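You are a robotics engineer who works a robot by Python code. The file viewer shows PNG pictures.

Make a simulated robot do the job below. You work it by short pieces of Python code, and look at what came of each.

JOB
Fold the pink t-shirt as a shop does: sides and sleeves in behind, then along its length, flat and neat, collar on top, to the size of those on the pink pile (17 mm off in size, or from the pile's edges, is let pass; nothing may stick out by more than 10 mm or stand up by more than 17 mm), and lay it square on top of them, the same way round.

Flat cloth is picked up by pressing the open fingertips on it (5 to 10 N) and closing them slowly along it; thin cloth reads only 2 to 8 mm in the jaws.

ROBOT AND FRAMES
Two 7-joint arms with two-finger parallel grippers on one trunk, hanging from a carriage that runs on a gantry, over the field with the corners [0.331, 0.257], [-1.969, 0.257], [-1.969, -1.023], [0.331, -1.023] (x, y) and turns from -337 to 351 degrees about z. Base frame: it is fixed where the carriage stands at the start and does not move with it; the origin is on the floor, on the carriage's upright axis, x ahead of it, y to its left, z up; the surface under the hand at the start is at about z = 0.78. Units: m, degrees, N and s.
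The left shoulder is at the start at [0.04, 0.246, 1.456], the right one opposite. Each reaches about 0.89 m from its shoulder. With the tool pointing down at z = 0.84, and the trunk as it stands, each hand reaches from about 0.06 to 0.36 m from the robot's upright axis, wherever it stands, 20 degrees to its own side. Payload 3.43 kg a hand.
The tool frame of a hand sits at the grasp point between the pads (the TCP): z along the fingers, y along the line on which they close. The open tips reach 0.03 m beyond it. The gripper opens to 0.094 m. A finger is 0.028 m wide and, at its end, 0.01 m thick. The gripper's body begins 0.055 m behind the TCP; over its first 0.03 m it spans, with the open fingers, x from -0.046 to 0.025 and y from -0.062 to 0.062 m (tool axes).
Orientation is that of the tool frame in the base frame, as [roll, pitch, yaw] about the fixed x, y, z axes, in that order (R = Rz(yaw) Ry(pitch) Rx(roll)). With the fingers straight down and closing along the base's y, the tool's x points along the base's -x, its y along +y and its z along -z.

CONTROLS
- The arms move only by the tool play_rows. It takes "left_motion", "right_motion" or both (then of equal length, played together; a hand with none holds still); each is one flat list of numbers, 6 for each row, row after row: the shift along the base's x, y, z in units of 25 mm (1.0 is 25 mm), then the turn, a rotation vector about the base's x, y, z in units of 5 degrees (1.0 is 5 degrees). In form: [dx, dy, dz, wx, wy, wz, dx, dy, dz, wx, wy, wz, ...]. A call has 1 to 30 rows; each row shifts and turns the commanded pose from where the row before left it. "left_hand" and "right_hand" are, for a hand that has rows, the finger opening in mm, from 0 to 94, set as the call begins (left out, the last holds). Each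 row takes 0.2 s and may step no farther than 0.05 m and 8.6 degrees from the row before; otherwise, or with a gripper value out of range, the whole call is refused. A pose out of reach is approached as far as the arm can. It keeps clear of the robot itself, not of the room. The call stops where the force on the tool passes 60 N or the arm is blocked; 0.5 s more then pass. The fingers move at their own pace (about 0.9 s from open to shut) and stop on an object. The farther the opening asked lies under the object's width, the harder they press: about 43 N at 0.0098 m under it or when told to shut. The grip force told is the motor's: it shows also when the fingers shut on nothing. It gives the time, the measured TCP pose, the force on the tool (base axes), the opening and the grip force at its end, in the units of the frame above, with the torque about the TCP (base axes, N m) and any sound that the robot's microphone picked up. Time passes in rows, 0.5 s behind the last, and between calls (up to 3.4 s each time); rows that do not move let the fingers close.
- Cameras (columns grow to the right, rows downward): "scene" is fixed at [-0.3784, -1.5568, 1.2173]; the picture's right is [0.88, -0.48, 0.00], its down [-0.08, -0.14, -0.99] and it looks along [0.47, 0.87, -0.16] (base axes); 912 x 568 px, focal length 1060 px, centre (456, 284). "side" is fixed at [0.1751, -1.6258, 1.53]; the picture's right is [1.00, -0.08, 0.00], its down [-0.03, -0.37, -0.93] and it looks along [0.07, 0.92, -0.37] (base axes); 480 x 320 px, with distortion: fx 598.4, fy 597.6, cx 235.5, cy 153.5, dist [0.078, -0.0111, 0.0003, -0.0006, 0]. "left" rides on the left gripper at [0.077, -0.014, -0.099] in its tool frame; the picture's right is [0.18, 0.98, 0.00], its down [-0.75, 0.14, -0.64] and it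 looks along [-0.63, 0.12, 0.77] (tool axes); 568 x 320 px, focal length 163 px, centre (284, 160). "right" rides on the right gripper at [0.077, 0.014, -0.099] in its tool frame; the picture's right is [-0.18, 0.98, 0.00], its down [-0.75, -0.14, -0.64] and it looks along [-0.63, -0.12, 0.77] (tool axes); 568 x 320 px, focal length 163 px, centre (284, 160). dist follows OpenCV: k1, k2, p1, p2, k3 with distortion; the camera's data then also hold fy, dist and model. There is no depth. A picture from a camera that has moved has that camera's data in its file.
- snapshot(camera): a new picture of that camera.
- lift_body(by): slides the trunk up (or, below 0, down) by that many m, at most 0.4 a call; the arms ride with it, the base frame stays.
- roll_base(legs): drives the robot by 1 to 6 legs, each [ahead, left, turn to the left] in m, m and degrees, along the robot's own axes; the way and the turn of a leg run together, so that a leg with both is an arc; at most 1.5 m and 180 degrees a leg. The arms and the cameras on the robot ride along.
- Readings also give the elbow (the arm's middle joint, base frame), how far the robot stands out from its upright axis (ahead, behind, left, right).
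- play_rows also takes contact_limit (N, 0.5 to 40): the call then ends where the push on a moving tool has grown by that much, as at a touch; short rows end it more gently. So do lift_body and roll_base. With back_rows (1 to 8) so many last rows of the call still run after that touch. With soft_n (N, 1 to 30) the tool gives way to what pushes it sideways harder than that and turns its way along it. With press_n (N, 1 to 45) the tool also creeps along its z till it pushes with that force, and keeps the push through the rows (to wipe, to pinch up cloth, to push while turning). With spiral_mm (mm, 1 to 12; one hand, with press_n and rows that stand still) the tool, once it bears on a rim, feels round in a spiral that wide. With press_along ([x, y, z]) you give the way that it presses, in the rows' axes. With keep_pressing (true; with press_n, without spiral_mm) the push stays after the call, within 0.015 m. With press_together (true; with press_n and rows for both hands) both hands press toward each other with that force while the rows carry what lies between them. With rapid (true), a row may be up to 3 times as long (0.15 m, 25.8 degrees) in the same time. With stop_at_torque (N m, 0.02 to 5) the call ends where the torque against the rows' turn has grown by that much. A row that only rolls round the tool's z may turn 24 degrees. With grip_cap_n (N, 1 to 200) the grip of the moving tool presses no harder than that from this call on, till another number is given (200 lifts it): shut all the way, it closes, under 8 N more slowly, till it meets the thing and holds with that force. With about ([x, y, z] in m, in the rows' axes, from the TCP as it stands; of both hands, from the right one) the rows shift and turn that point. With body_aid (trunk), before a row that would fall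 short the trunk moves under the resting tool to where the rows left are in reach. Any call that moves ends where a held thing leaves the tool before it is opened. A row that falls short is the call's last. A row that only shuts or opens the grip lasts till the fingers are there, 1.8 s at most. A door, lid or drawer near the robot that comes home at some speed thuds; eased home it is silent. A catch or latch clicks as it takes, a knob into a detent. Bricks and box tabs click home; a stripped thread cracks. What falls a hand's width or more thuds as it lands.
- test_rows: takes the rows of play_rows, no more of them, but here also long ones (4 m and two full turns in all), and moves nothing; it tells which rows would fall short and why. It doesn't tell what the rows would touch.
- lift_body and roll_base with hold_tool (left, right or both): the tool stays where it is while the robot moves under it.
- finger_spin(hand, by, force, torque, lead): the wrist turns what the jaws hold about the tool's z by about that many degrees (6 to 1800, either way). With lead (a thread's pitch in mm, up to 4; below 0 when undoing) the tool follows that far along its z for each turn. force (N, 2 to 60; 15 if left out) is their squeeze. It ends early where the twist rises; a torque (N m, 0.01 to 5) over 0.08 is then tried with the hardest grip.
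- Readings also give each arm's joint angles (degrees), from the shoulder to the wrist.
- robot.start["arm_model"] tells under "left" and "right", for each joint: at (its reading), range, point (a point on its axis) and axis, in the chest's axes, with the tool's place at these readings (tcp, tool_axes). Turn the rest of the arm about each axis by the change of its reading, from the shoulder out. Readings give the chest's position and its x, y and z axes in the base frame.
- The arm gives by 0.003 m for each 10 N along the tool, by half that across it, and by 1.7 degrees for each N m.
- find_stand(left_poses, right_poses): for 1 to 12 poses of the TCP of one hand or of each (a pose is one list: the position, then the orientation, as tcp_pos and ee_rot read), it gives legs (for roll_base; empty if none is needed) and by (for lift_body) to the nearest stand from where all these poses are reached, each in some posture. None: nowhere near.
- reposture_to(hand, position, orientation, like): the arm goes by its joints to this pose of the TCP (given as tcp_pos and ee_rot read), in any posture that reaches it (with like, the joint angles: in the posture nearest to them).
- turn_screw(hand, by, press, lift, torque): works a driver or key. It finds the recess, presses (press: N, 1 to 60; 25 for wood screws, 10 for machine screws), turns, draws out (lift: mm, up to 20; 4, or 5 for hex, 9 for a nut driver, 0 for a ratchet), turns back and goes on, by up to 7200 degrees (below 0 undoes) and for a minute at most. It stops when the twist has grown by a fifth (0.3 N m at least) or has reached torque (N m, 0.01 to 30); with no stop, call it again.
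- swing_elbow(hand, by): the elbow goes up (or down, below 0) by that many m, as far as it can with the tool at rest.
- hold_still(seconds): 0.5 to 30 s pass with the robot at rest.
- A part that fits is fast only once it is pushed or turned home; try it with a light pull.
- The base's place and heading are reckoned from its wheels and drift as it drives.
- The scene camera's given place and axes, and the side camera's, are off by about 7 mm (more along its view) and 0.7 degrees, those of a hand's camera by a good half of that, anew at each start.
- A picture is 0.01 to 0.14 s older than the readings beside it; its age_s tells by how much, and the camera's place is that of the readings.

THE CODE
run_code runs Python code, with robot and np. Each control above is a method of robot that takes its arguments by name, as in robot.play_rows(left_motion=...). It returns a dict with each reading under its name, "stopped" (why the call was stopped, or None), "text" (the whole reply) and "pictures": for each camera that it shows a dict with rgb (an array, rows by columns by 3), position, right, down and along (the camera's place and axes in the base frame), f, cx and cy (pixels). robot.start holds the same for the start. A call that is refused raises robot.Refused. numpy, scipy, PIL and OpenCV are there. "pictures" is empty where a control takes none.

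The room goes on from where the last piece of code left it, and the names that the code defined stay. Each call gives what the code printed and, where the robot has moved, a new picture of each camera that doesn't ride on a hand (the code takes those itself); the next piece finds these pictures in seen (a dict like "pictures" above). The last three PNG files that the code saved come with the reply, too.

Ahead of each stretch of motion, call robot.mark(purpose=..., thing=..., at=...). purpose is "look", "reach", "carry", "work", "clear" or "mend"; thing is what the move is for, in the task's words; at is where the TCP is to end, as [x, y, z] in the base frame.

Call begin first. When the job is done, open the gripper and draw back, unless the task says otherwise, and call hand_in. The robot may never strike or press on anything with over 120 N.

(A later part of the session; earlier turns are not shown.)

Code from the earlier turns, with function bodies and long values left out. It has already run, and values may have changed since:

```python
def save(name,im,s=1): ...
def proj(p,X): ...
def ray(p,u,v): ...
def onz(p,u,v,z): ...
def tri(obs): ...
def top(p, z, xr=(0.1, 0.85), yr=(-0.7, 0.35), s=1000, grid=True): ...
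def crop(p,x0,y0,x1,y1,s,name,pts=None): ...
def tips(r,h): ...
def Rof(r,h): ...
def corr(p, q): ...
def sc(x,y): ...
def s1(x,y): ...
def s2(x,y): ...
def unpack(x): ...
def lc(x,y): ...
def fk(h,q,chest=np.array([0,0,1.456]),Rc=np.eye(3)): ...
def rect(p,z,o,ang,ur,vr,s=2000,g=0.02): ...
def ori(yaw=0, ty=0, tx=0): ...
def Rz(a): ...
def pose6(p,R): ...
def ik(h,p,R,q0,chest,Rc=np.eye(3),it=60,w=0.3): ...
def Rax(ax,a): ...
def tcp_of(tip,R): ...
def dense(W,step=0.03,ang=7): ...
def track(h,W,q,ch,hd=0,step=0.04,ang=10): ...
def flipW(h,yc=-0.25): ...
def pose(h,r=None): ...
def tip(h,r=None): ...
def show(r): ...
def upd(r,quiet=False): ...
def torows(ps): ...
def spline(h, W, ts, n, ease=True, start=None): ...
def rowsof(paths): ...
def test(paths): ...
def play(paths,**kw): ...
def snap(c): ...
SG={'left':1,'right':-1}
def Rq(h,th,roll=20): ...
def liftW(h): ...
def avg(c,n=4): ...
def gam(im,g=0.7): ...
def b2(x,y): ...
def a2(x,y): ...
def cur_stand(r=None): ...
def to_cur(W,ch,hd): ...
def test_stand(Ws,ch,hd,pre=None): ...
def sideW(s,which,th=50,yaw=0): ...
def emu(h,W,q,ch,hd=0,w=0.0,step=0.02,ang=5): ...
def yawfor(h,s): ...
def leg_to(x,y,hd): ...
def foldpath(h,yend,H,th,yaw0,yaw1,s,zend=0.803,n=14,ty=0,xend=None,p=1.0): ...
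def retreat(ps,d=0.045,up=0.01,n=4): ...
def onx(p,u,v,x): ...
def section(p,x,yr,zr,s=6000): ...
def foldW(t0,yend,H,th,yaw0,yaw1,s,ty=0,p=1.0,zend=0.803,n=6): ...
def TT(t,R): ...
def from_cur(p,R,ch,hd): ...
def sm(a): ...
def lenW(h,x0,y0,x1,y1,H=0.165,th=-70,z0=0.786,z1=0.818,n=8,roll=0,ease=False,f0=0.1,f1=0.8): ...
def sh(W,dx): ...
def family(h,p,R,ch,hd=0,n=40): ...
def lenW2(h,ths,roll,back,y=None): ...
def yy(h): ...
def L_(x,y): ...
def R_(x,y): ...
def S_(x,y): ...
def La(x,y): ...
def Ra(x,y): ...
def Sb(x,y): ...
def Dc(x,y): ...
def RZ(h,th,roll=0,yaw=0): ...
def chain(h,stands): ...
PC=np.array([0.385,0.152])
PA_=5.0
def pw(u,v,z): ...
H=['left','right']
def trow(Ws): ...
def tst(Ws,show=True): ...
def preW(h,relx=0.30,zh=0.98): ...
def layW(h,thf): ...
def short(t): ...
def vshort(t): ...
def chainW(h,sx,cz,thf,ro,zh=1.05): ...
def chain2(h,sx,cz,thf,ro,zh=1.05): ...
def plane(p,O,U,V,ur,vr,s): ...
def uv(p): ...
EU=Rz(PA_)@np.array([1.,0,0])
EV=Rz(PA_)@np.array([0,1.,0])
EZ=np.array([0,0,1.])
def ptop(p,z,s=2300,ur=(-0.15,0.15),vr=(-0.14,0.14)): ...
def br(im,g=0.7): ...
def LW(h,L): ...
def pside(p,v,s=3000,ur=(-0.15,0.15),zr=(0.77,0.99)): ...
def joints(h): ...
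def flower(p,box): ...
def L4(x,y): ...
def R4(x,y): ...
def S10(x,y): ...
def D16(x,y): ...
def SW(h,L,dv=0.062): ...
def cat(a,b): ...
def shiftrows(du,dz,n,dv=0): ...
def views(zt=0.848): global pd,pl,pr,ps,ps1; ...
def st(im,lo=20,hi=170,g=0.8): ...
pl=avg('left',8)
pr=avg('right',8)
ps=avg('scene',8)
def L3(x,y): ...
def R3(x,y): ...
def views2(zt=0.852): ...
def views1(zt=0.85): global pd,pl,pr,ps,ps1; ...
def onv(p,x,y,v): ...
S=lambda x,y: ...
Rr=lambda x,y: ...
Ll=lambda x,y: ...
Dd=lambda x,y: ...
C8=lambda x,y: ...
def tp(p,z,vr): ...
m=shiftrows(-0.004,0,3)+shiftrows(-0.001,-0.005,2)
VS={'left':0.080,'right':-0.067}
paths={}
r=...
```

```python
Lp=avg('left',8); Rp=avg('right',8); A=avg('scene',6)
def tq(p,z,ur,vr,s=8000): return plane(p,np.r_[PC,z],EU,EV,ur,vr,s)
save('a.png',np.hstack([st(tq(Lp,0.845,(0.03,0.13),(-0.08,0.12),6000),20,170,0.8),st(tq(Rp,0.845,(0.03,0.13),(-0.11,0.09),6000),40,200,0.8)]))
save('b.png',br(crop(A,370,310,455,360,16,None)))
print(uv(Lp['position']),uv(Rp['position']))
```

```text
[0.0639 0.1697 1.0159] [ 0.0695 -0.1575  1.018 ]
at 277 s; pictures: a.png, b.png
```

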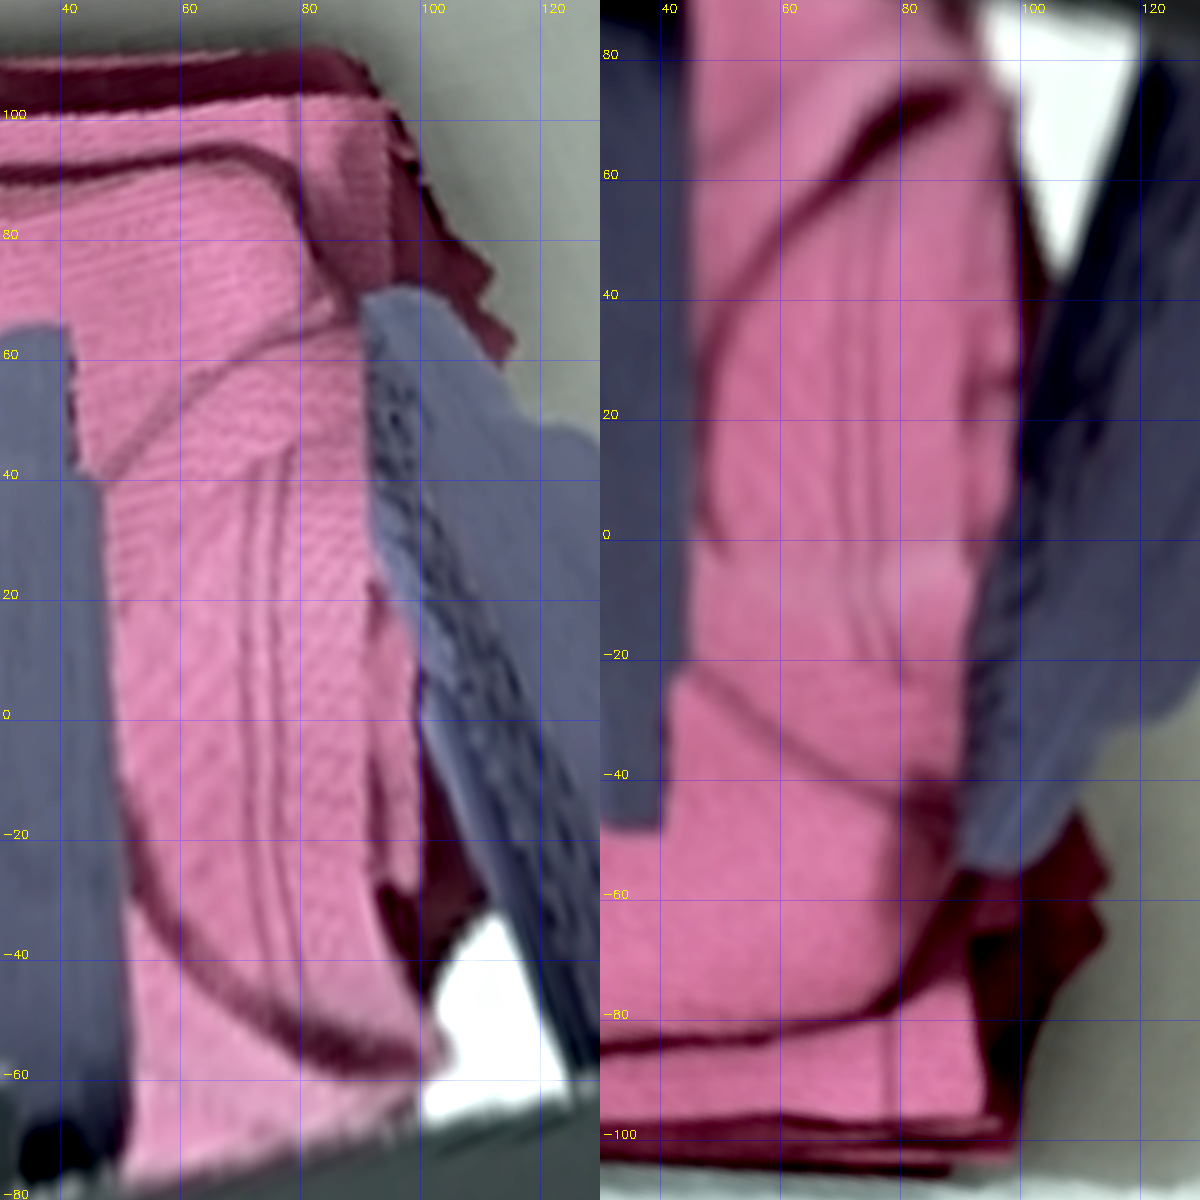

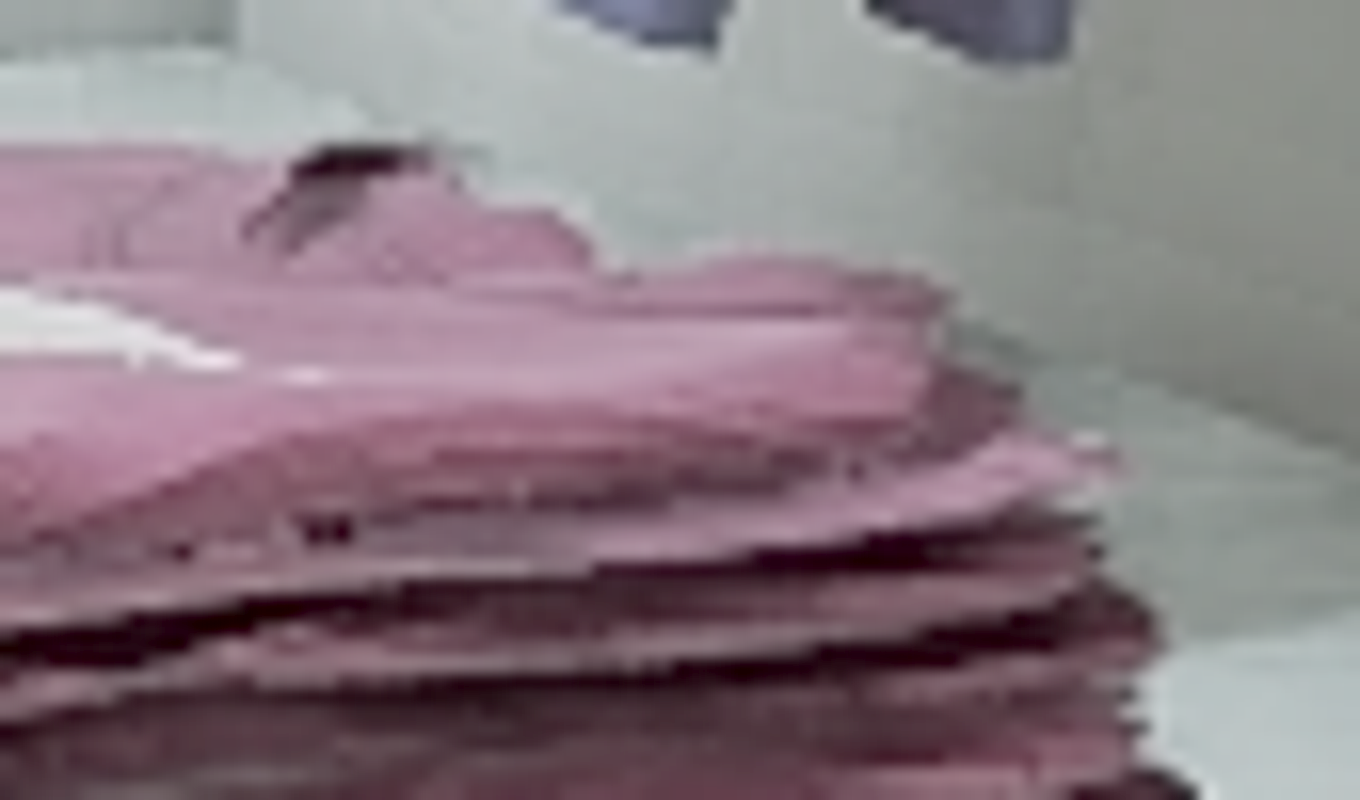

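```python
VC={'left':0.091,'right':-0.087}
paths={h:spline(h,[(pw(0.091,VC[h],0.874),RZ(h,2,3,PA_)),(pw(0.093,VC[h],0.8485),RZ(h,1,2,PA_))],[0.55,1],8) for h in H}
if test(paths):
    robot.mark(purpose='reach',thing='pink t-shirt',at=[float(v) for v in paths['right'][-1][0]])
    r=play(paths,left_hand=0,right_hand=0,grip_cap_n=10)
    robot.mark(purpose='work',thing='pink t-shirt',at=[float(v) for v in paths['right'][-1][0]+EV*0.007-EZ*0.004])
    r=upd(robot.play_rows(left_motion=[0.0]*24+shiftrows(0,0,7,dv=-0.010),right_motion=[0.0]*24+shiftrows(0,0,7,dv=0.007),press_n=4.0,press_along=[0,0,-1]))
    print(uv(tip('left')),uv(tip('right')))
    views1(0.845)
```

```text
every row is in reach
t 279.4 stopped None base [0.1176, 0.1163, 5.1] [0.1198, 0.1162, 1.5088]
left tip [0.4695 0.2514 0.8491] rot [-178.7, 1.9, 94.8] F [0.4, -1.1, 0.5] w 0.0 13.3 q [41.7, 23.8, -87.3, 76.7, -58.0, -34.8, 40.6] elb [0.345, 0.491, 1.269]
right tip [0.485  0.073  0.8485] rot [179.2, 2.2, -85.2] F [-0.4, 1.0, 1.9] w 0.0031 0.0 q [45.3, 19.3, -93.5, 74.7, -56.4, -32.5, 45.8] elb [0.42, -0.188, 1.275]
["left joints allow a turn about the tool's z of: [250.0, -280.0]", "right joints allow a turn about the tool's z of: [270.0, -250.0]"]
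t 282.2 stopped None base [0.1176, 0.1163, 5.1] [0.1199, 0.1163, 1.5088]
left tip [0.4714 0.2425 0.8477] rot [-178.7, 1.8, 94.7] F [-0.7, 2.7, 4.9] w 0.0 13.0 q [41.7, 22.3, -87.2, 75.4, -58.1, -35.0, 40.7] elb [0.347, 0.483, 1.267]
right tip [0.4849 0.0797 0.8458] rot [179.2, 2.2, -85.2] F [-0.2, -2.1, 3.7] w 0.0 27.4 q [45.0, 18.1, -93.5, 73.4, -56.2, -32.5, 45.6] elb [0.42, -0.182, 1.273]
["left joints allow a turn about the tool's z of: [250.0, -280.0]", "right joints allow a turn about the tool's z of: [270.0, -250.0]"]
[0.094  0.0826 0.8477] [ 0.0932 -0.0807  0.8458]
at 282 s; pictures: scene, side, a.png, b.png, c.png
```

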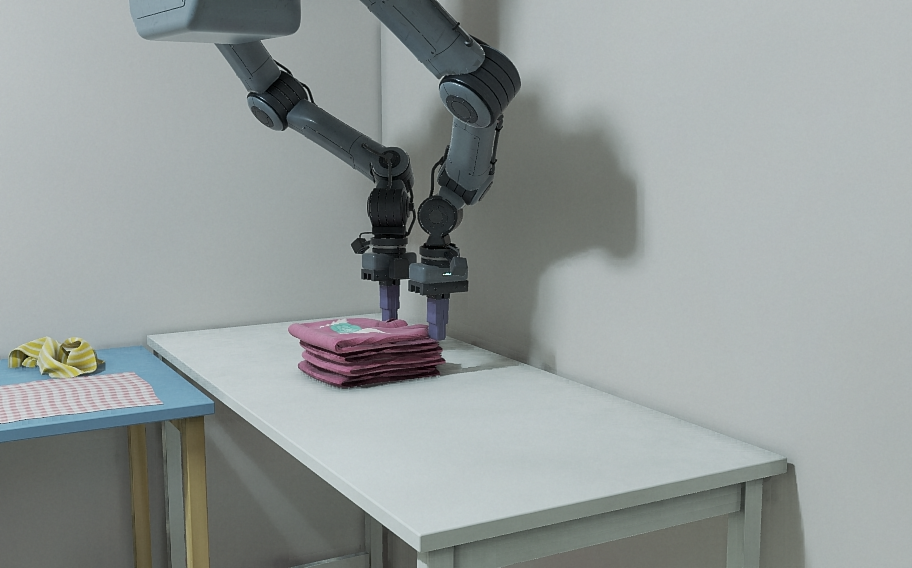

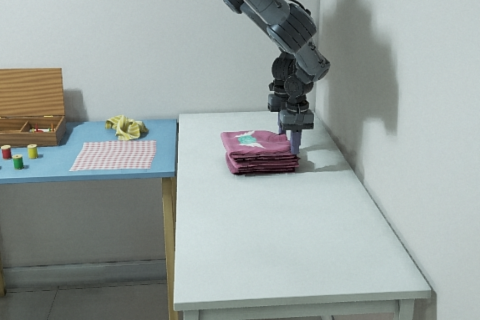

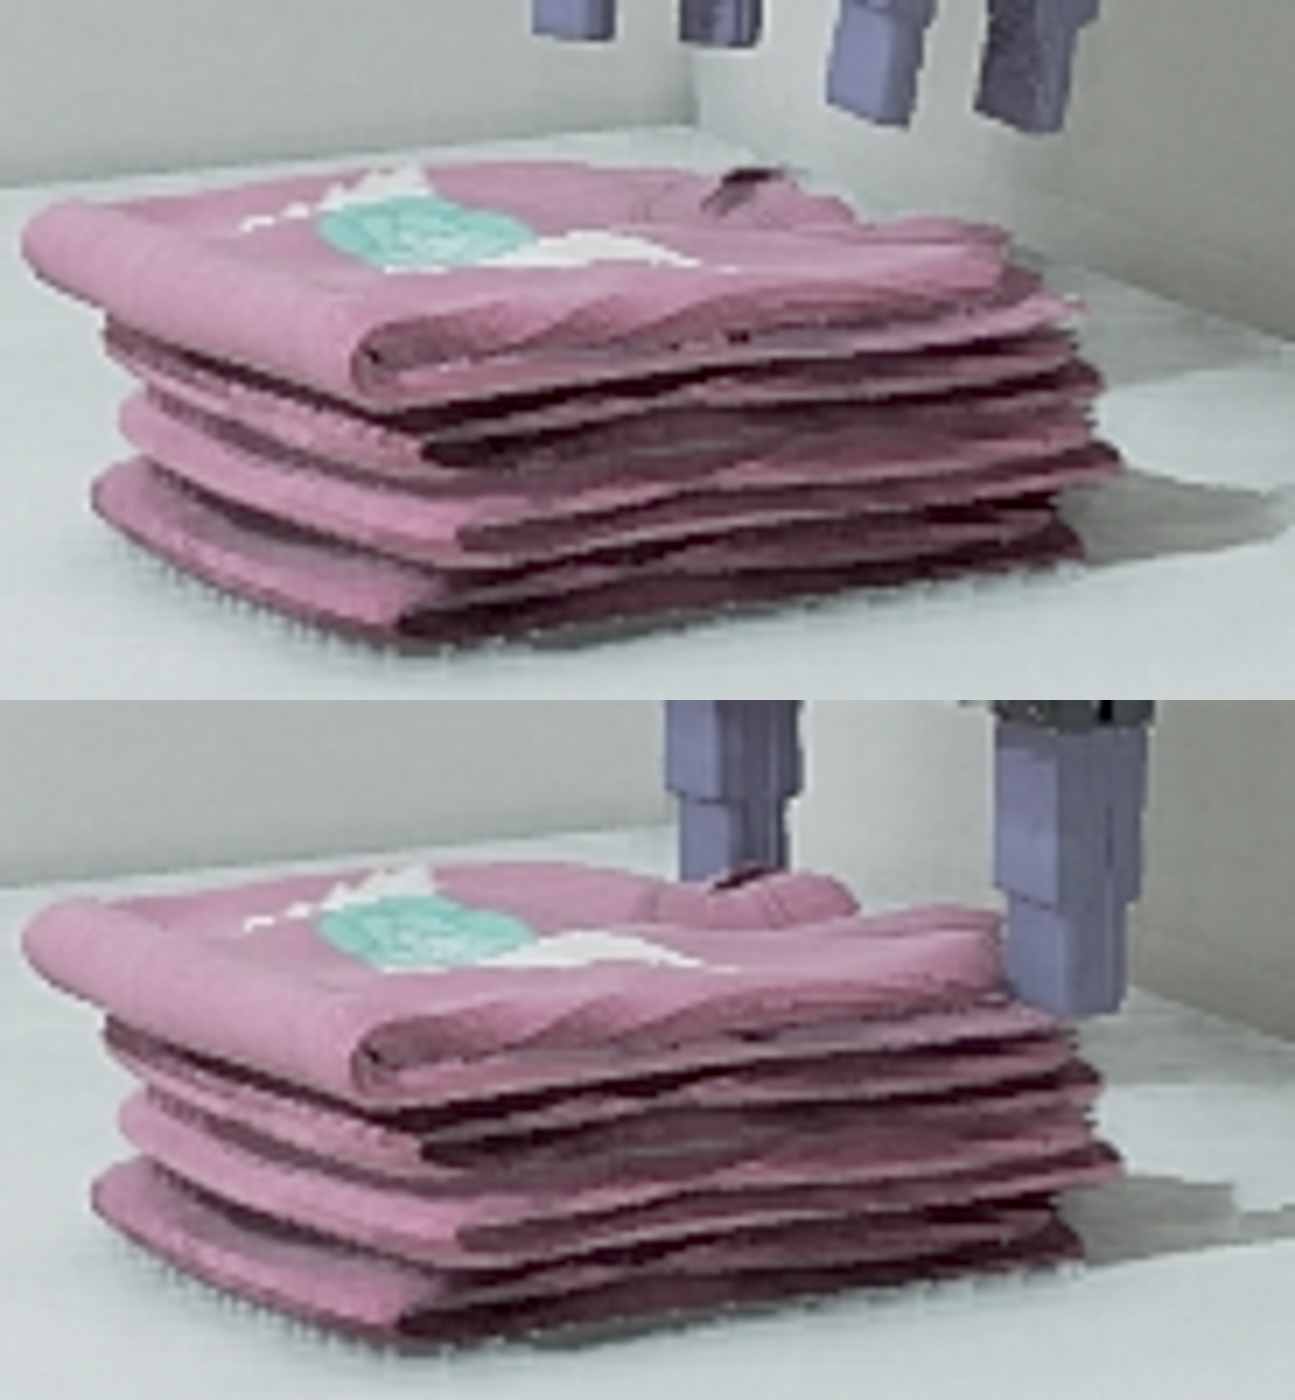

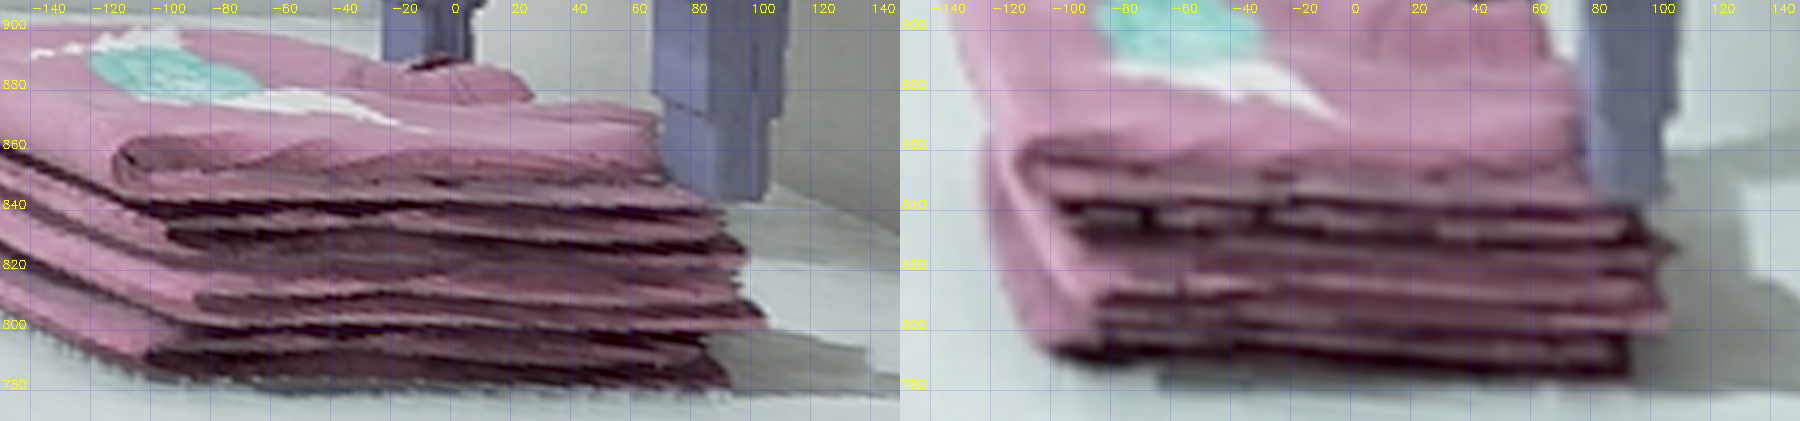

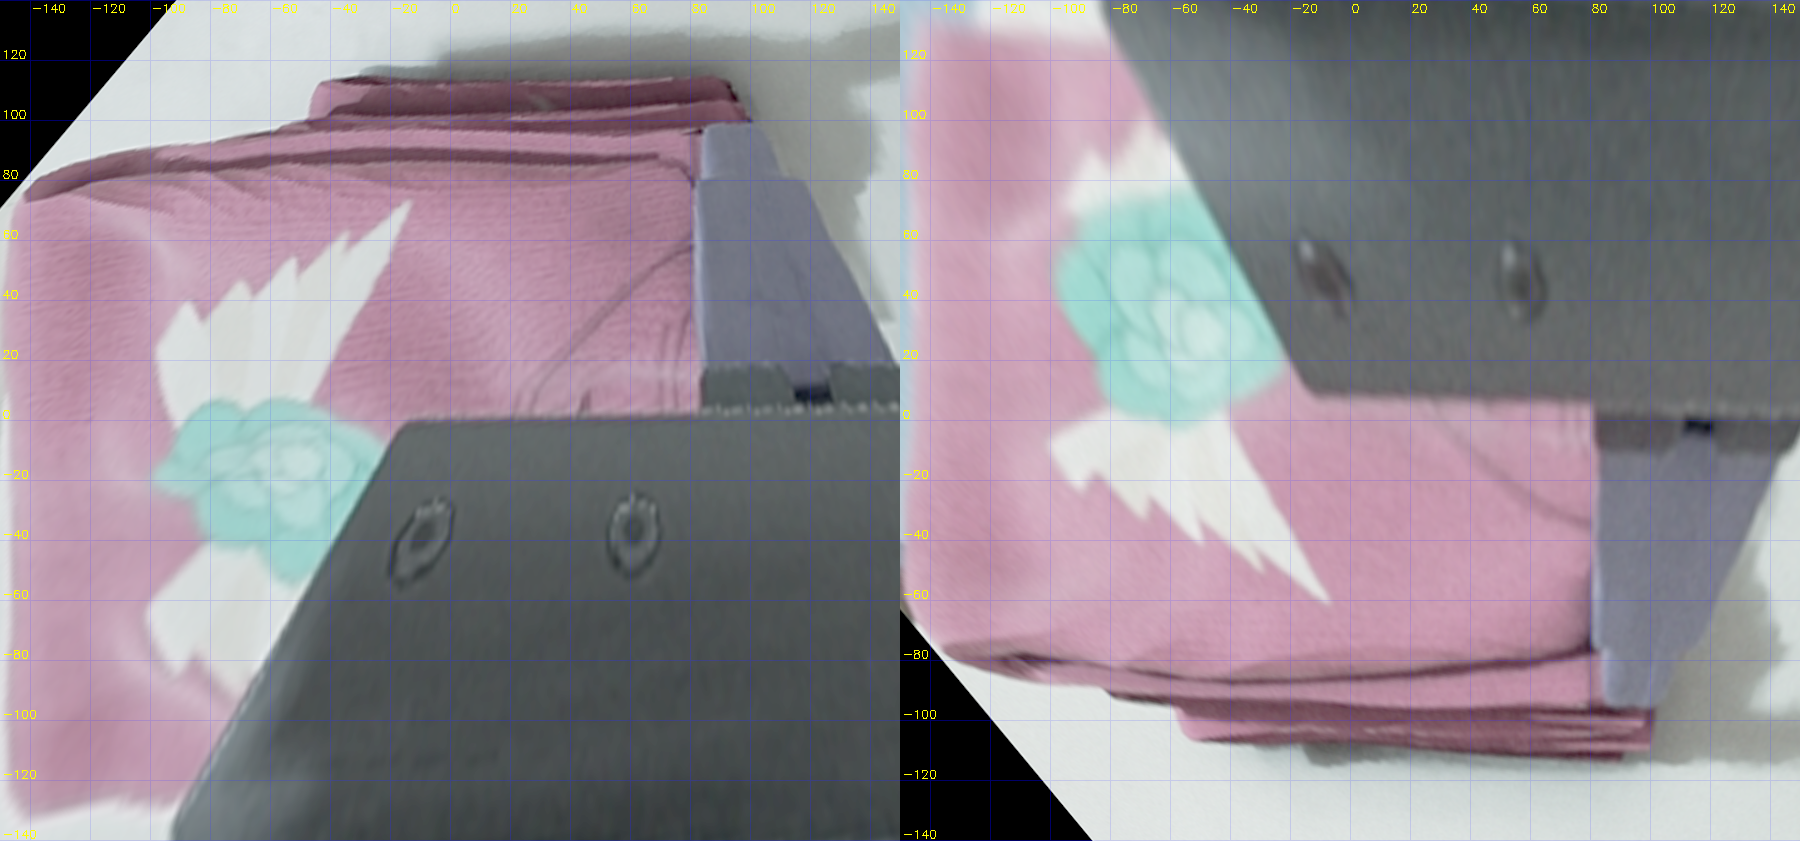

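```python
robot.mark(purpose='work',thing='pink t-shirt',at=[float(v) for v in pose('right')[0]+EV*0.003])
r=upd(robot.play_rows(left_motion=shiftrows(0,0,3,dv=-0.0005),right_motion=shiftrows(0,-0.0005,3,dv=0.003)))
VS={'left':0.076,'right':-0.067}
paths={}
for h in H:
    t=uv(tip(h)); R0=pose(h)[1]
    paths[h]=spline(h,[(pw(t[0]+0.003,t[1],0.868),R0),(pw(0.090,(t[1]+VS[h])/2,0.884),RZ(h,5,3,PA_)),(pw(0.074,VS[h],0.882),RZ(h,8,3,PA_))],[0.4,0.72,1],8)
if test(paths):
    robot.mark(purpose='reach',thing='pink t-shirt',at=[float(v) for v in paths['right'][-1][0]])
    p1={h:paths[h][:4] for h in H}; p2={h:paths[h][3:] for h in H}
    r=play(p1)
    r=play(p2,left_hand=36,right_hand=36,grip_cap_n=200)
    print(uv(tip('left')),uv(tip('right')))
    views1(0.845)
```

```text
t 283.2 stopped None base [0.1176, 0.1163, 5.1] [0.12, 0.1162, 1.5088]
left tip [0.4712 0.2414 0.8479] rot [-178.7, 1.8, 94.8] F [-0.3, 1.6, 3.3] w 0.0 13.0 q [41.6, 22.2, -87.2, 75.4, -58.1, -35.1, 40.9] elb [0.347, 0.482, 1.267]
right tip [0.485  0.0827 0.8456] rot [179.2, 2.1, -85.2] F [-0.2, -3.0, 4.0] w 0.0 27.7 q [45.0, 17.6, -93.4, 72.9, -56.3, -32.6, 45.7] elb [0.42, -0.178, 1.273]
["left joints allow a turn about the tool's z of: [250.0, -280.0]", "right joints allow a turn about the tool's z of: [270.0, -250.0]"]
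every row is in reach
t 284.3 stopped None base [0.1176, 0.1163, 5.1] [0.1198, 0.1161, 1.5088]
left tip [0.4733 0.2413 0.8641] rot [-178.7, 1.8, 94.8] F [-0.6, -0.7, -0.5] w 0.0 12.9 q [42.4, 23.1, -86.0, 78.2, -61.1, -35.7, 43.2] elb [0.349, 0.488, 1.271]
right tip [0.4876 0.0831 0.8639] rot [179.2, 2.2, -85.2] F [0.4, 0.4, -0.5] w 0.0 27.6 q [46.1, 18.7, -92.0, 76.2, -59.4, -33.3, 48.0] elb [0.424, -0.185, 1.278]
["left joints allow a turn about the tool's z of: [250.0, -280.0]", "right joints allow a turn about the tool's z of: [280.0, -250.0]"]
t 285.9 stopped None base [0.1176, 0.1163, 5.1] [0.1199, 0.1161, 1.5088]
left tip [0.4519 0.2337 0.8801] rot [-172.5, 2.9, 95.6] F [-0.7, -0.2, 1.1] w 0.036 0.1 q [42.5, 22.7, -83.5, 79.0, -68.6, -31.5, 47.5] elb [0.351, 0.485, 1.272]
right tip [0.464  0.092  0.8809] rot [171.9, 2.9, -85.6] F [-0.6, 1.3, 0.1] w 0.036 0.0 q [46.3, 17.1, -89.1, 75.7, -67.6, -28.2, 51.7] elb [0.427, -0.175, 1.279]
["left joints allow a turn about the tool's z of: [250.0, -300.0]", "right joints allow a turn about the tool's z of: [290.0, -260.0]"]
[0.0738 0.0756 0.8801] [ 0.0734 -0.0667  0.8809]
at 286 s; pictures: scene, side, a.png, b.png, c.png
```

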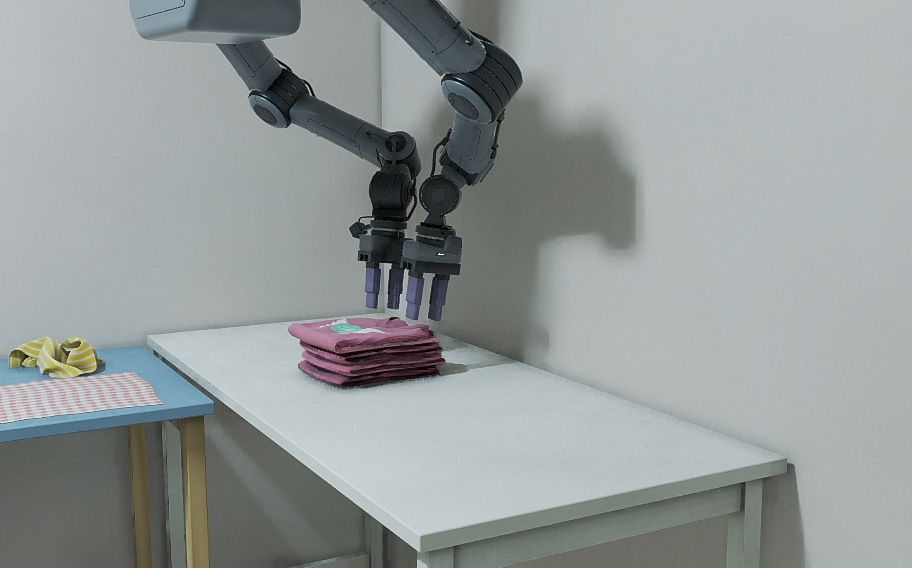

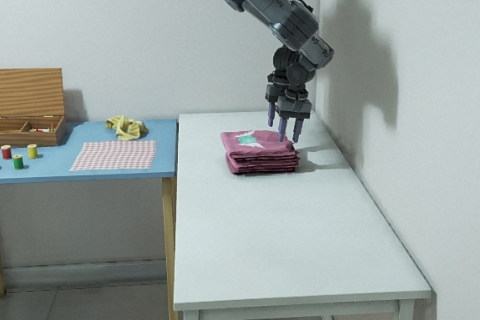

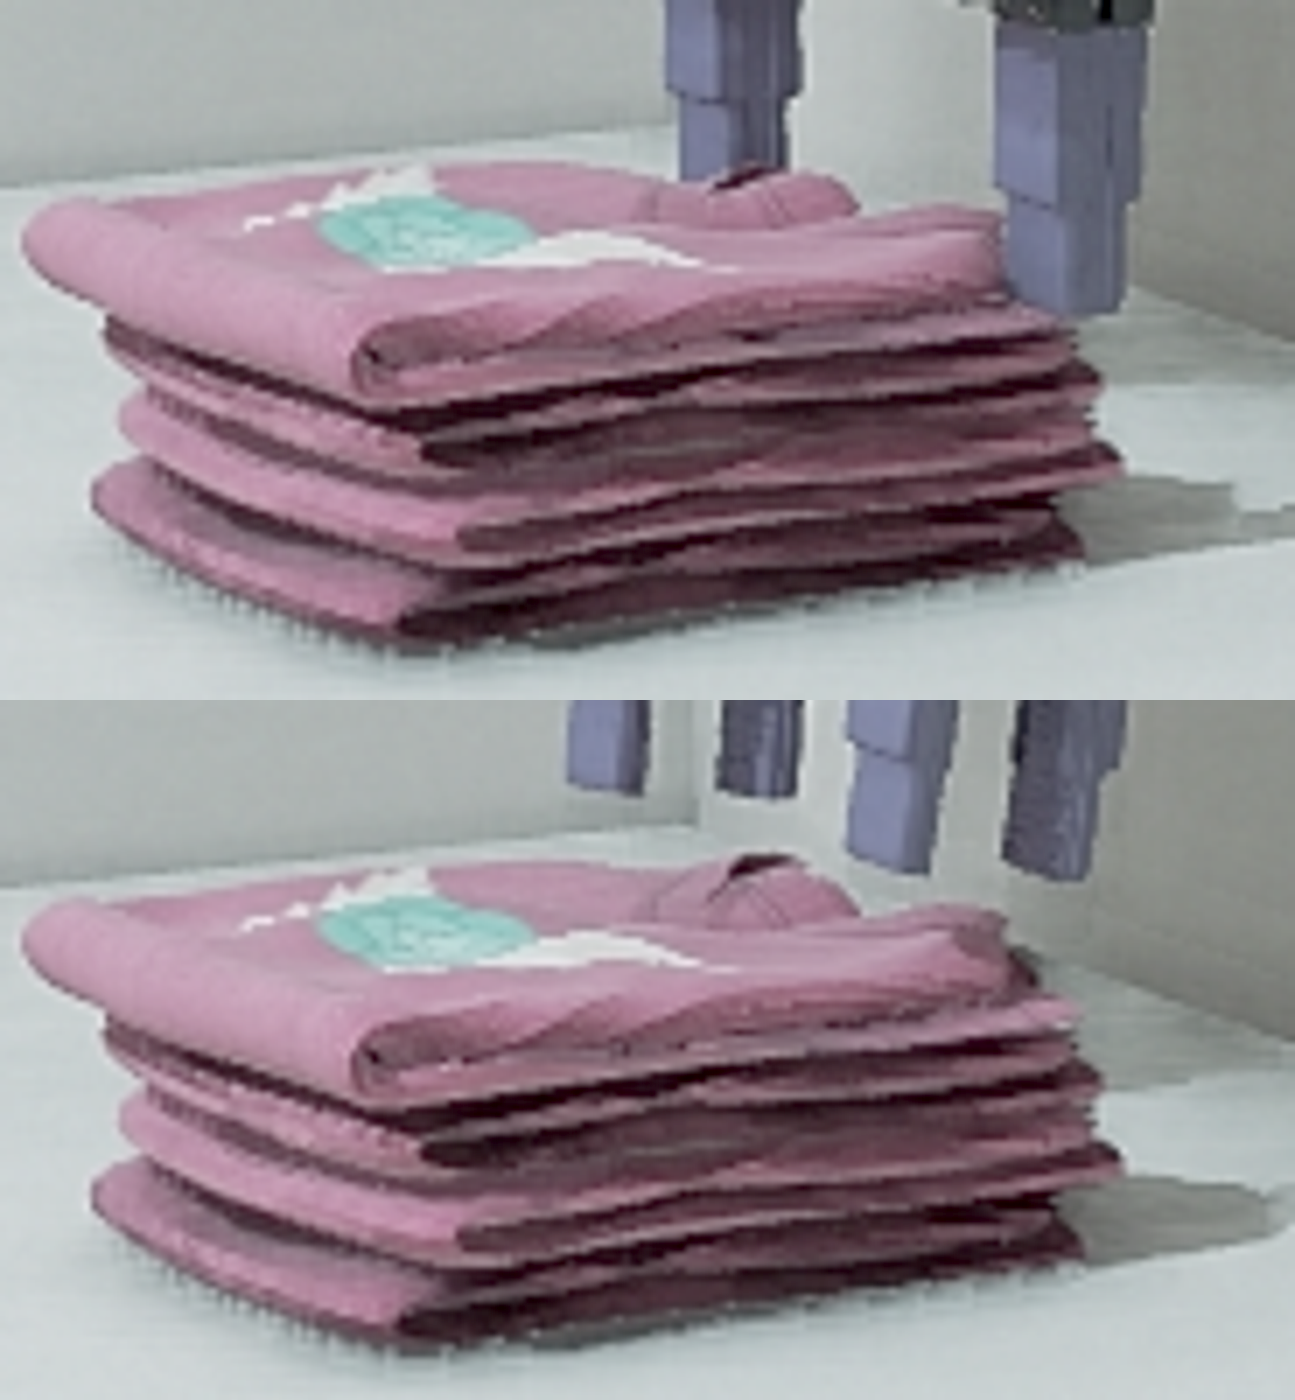

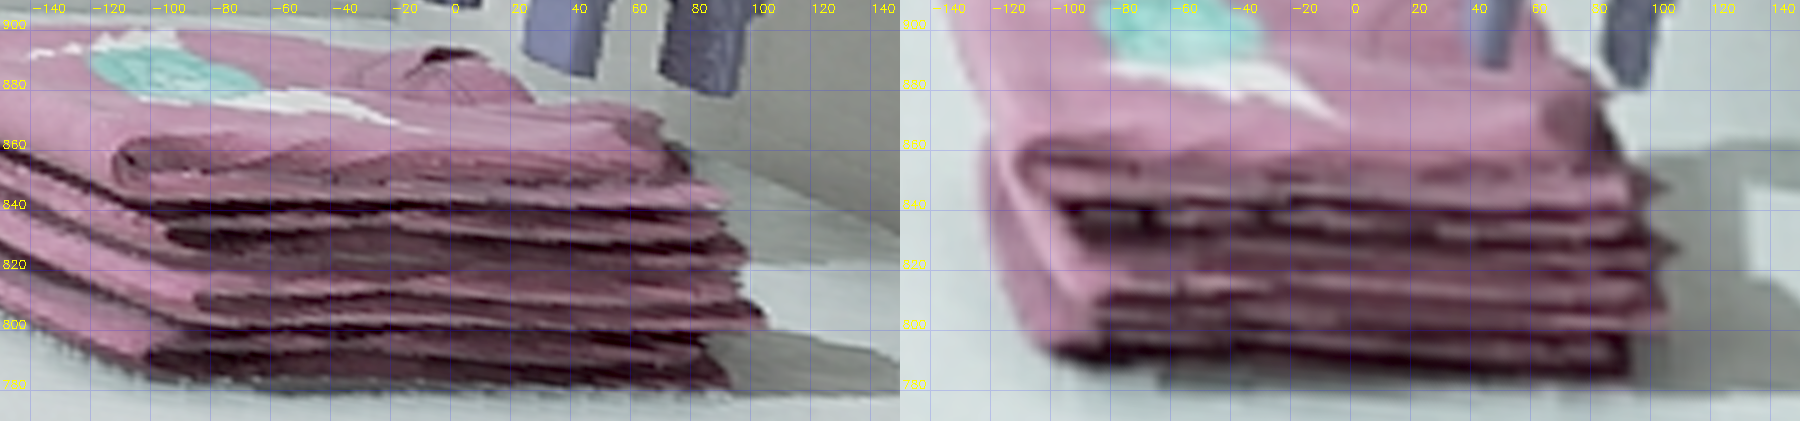

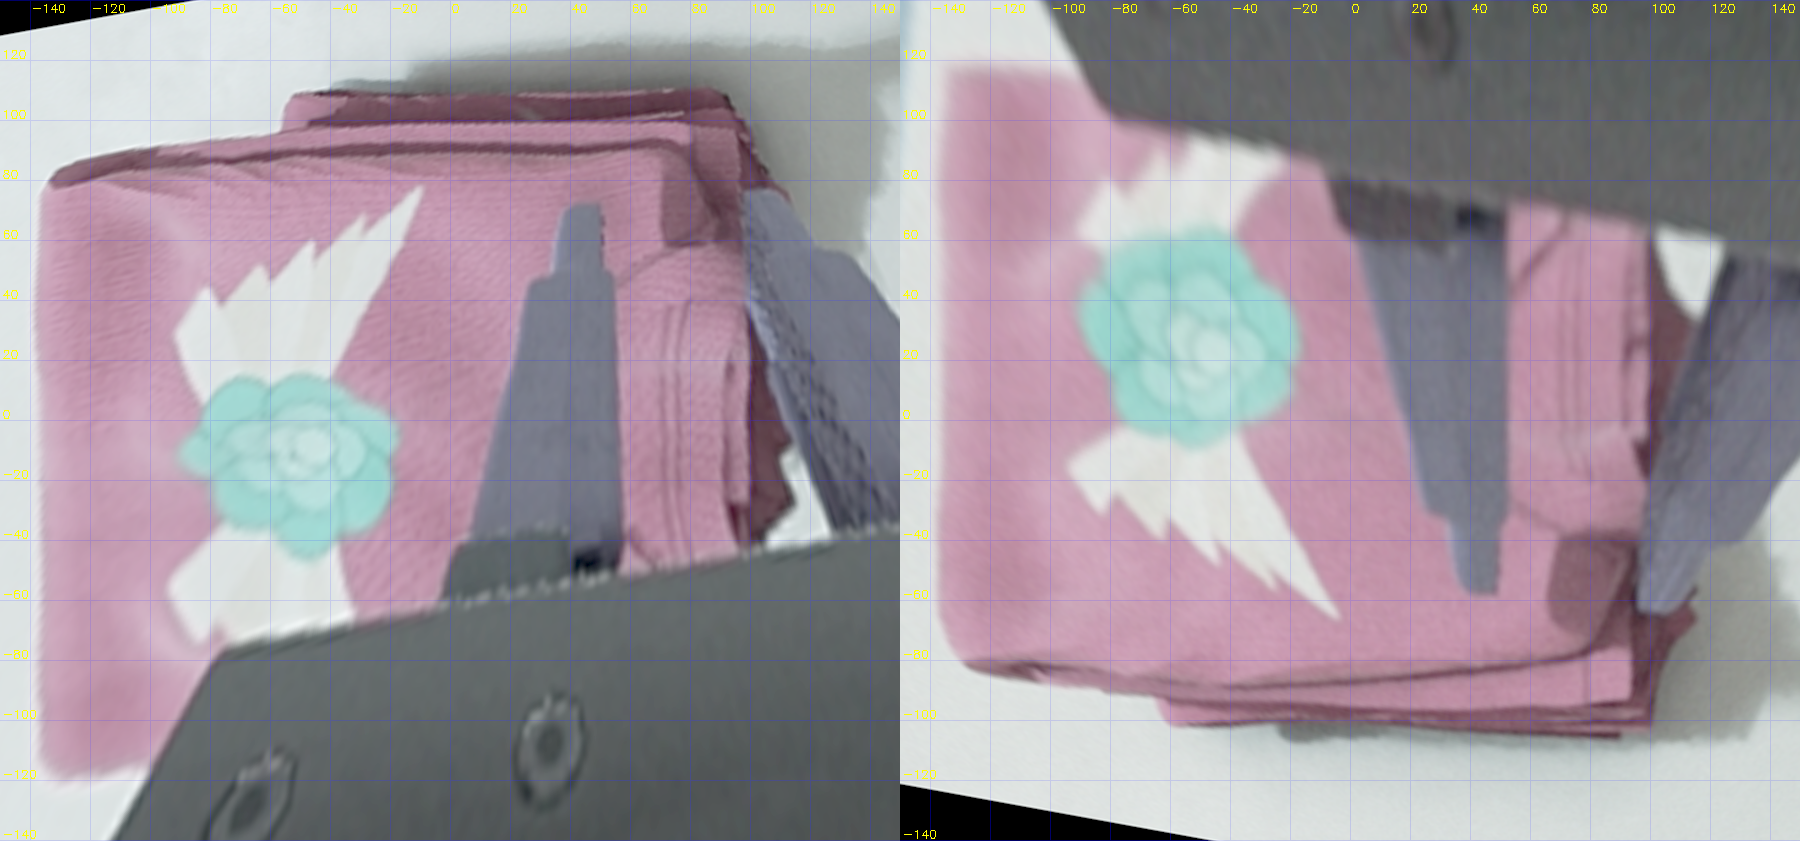

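```python
ZS={'left':0.8518,'right':0.8503}; VS={'left':0.076,'right':-0.067}
paths={h:spline(h,[(pw(0.0745,VS[h],0.866),RZ(h,6,3,PA_)),(pw(0.0745,VS[h],ZS[h]),RZ(h,6,3,PA_))],[0.45,1],6) for h in H}
if test(paths):
    robot.mark(purpose='reach',thing='pink t-shirt',at=[float(v) for v in paths['right'][-1][0]])
    r=play(paths)
    print(uv(tip('left')),uv(tip('right')))
    views1(0.848)
    save('c.png',np.hstack([st(crop(pl,200,20,400,200,4.5,None),20,200),st(crop(pr,170,20,370,200,4.5,None),30,220)]))
    save('b.png',br(crop(ps,370,300,460,360,16,None)))
```

```text
every row is in reach
t 287.5 stopped None base [0.1176, 0.1163, 5.1] [0.1198, 0.1162, 1.5088]
left tip [0.4517 0.2343 0.8525] rot [-173.8, 3.2, 95.5] F [0.1, -0.8, 2.0] w 0.036 0.0 q [40.8, 21.9, -85.0, 75.2, -62.6, -32.0, 42.5] elb [0.345, 0.48, 1.264]
right tip [0.4648 0.0919 0.8506] rot [173.9, 3.0, -85.1] F [0.1, -0.2, 0.4] w 0.036 0.0 q [44.4, 16.0, -91.1, 71.4, -61.4, -29.2, 46.7] elb [0.418, -0.169, 1.269]
["left joints allow a turn about the tool's z of: [250.0, -280.0]", "right joints allow a turn about the tool's z of: [270.0, -250.0]"]
[0.0737 0.0762 0.8525] [ 0.0742 -0.0668  0.8506]
at 288 s; pictures: scene, side, a.png, c.png, b.png
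```

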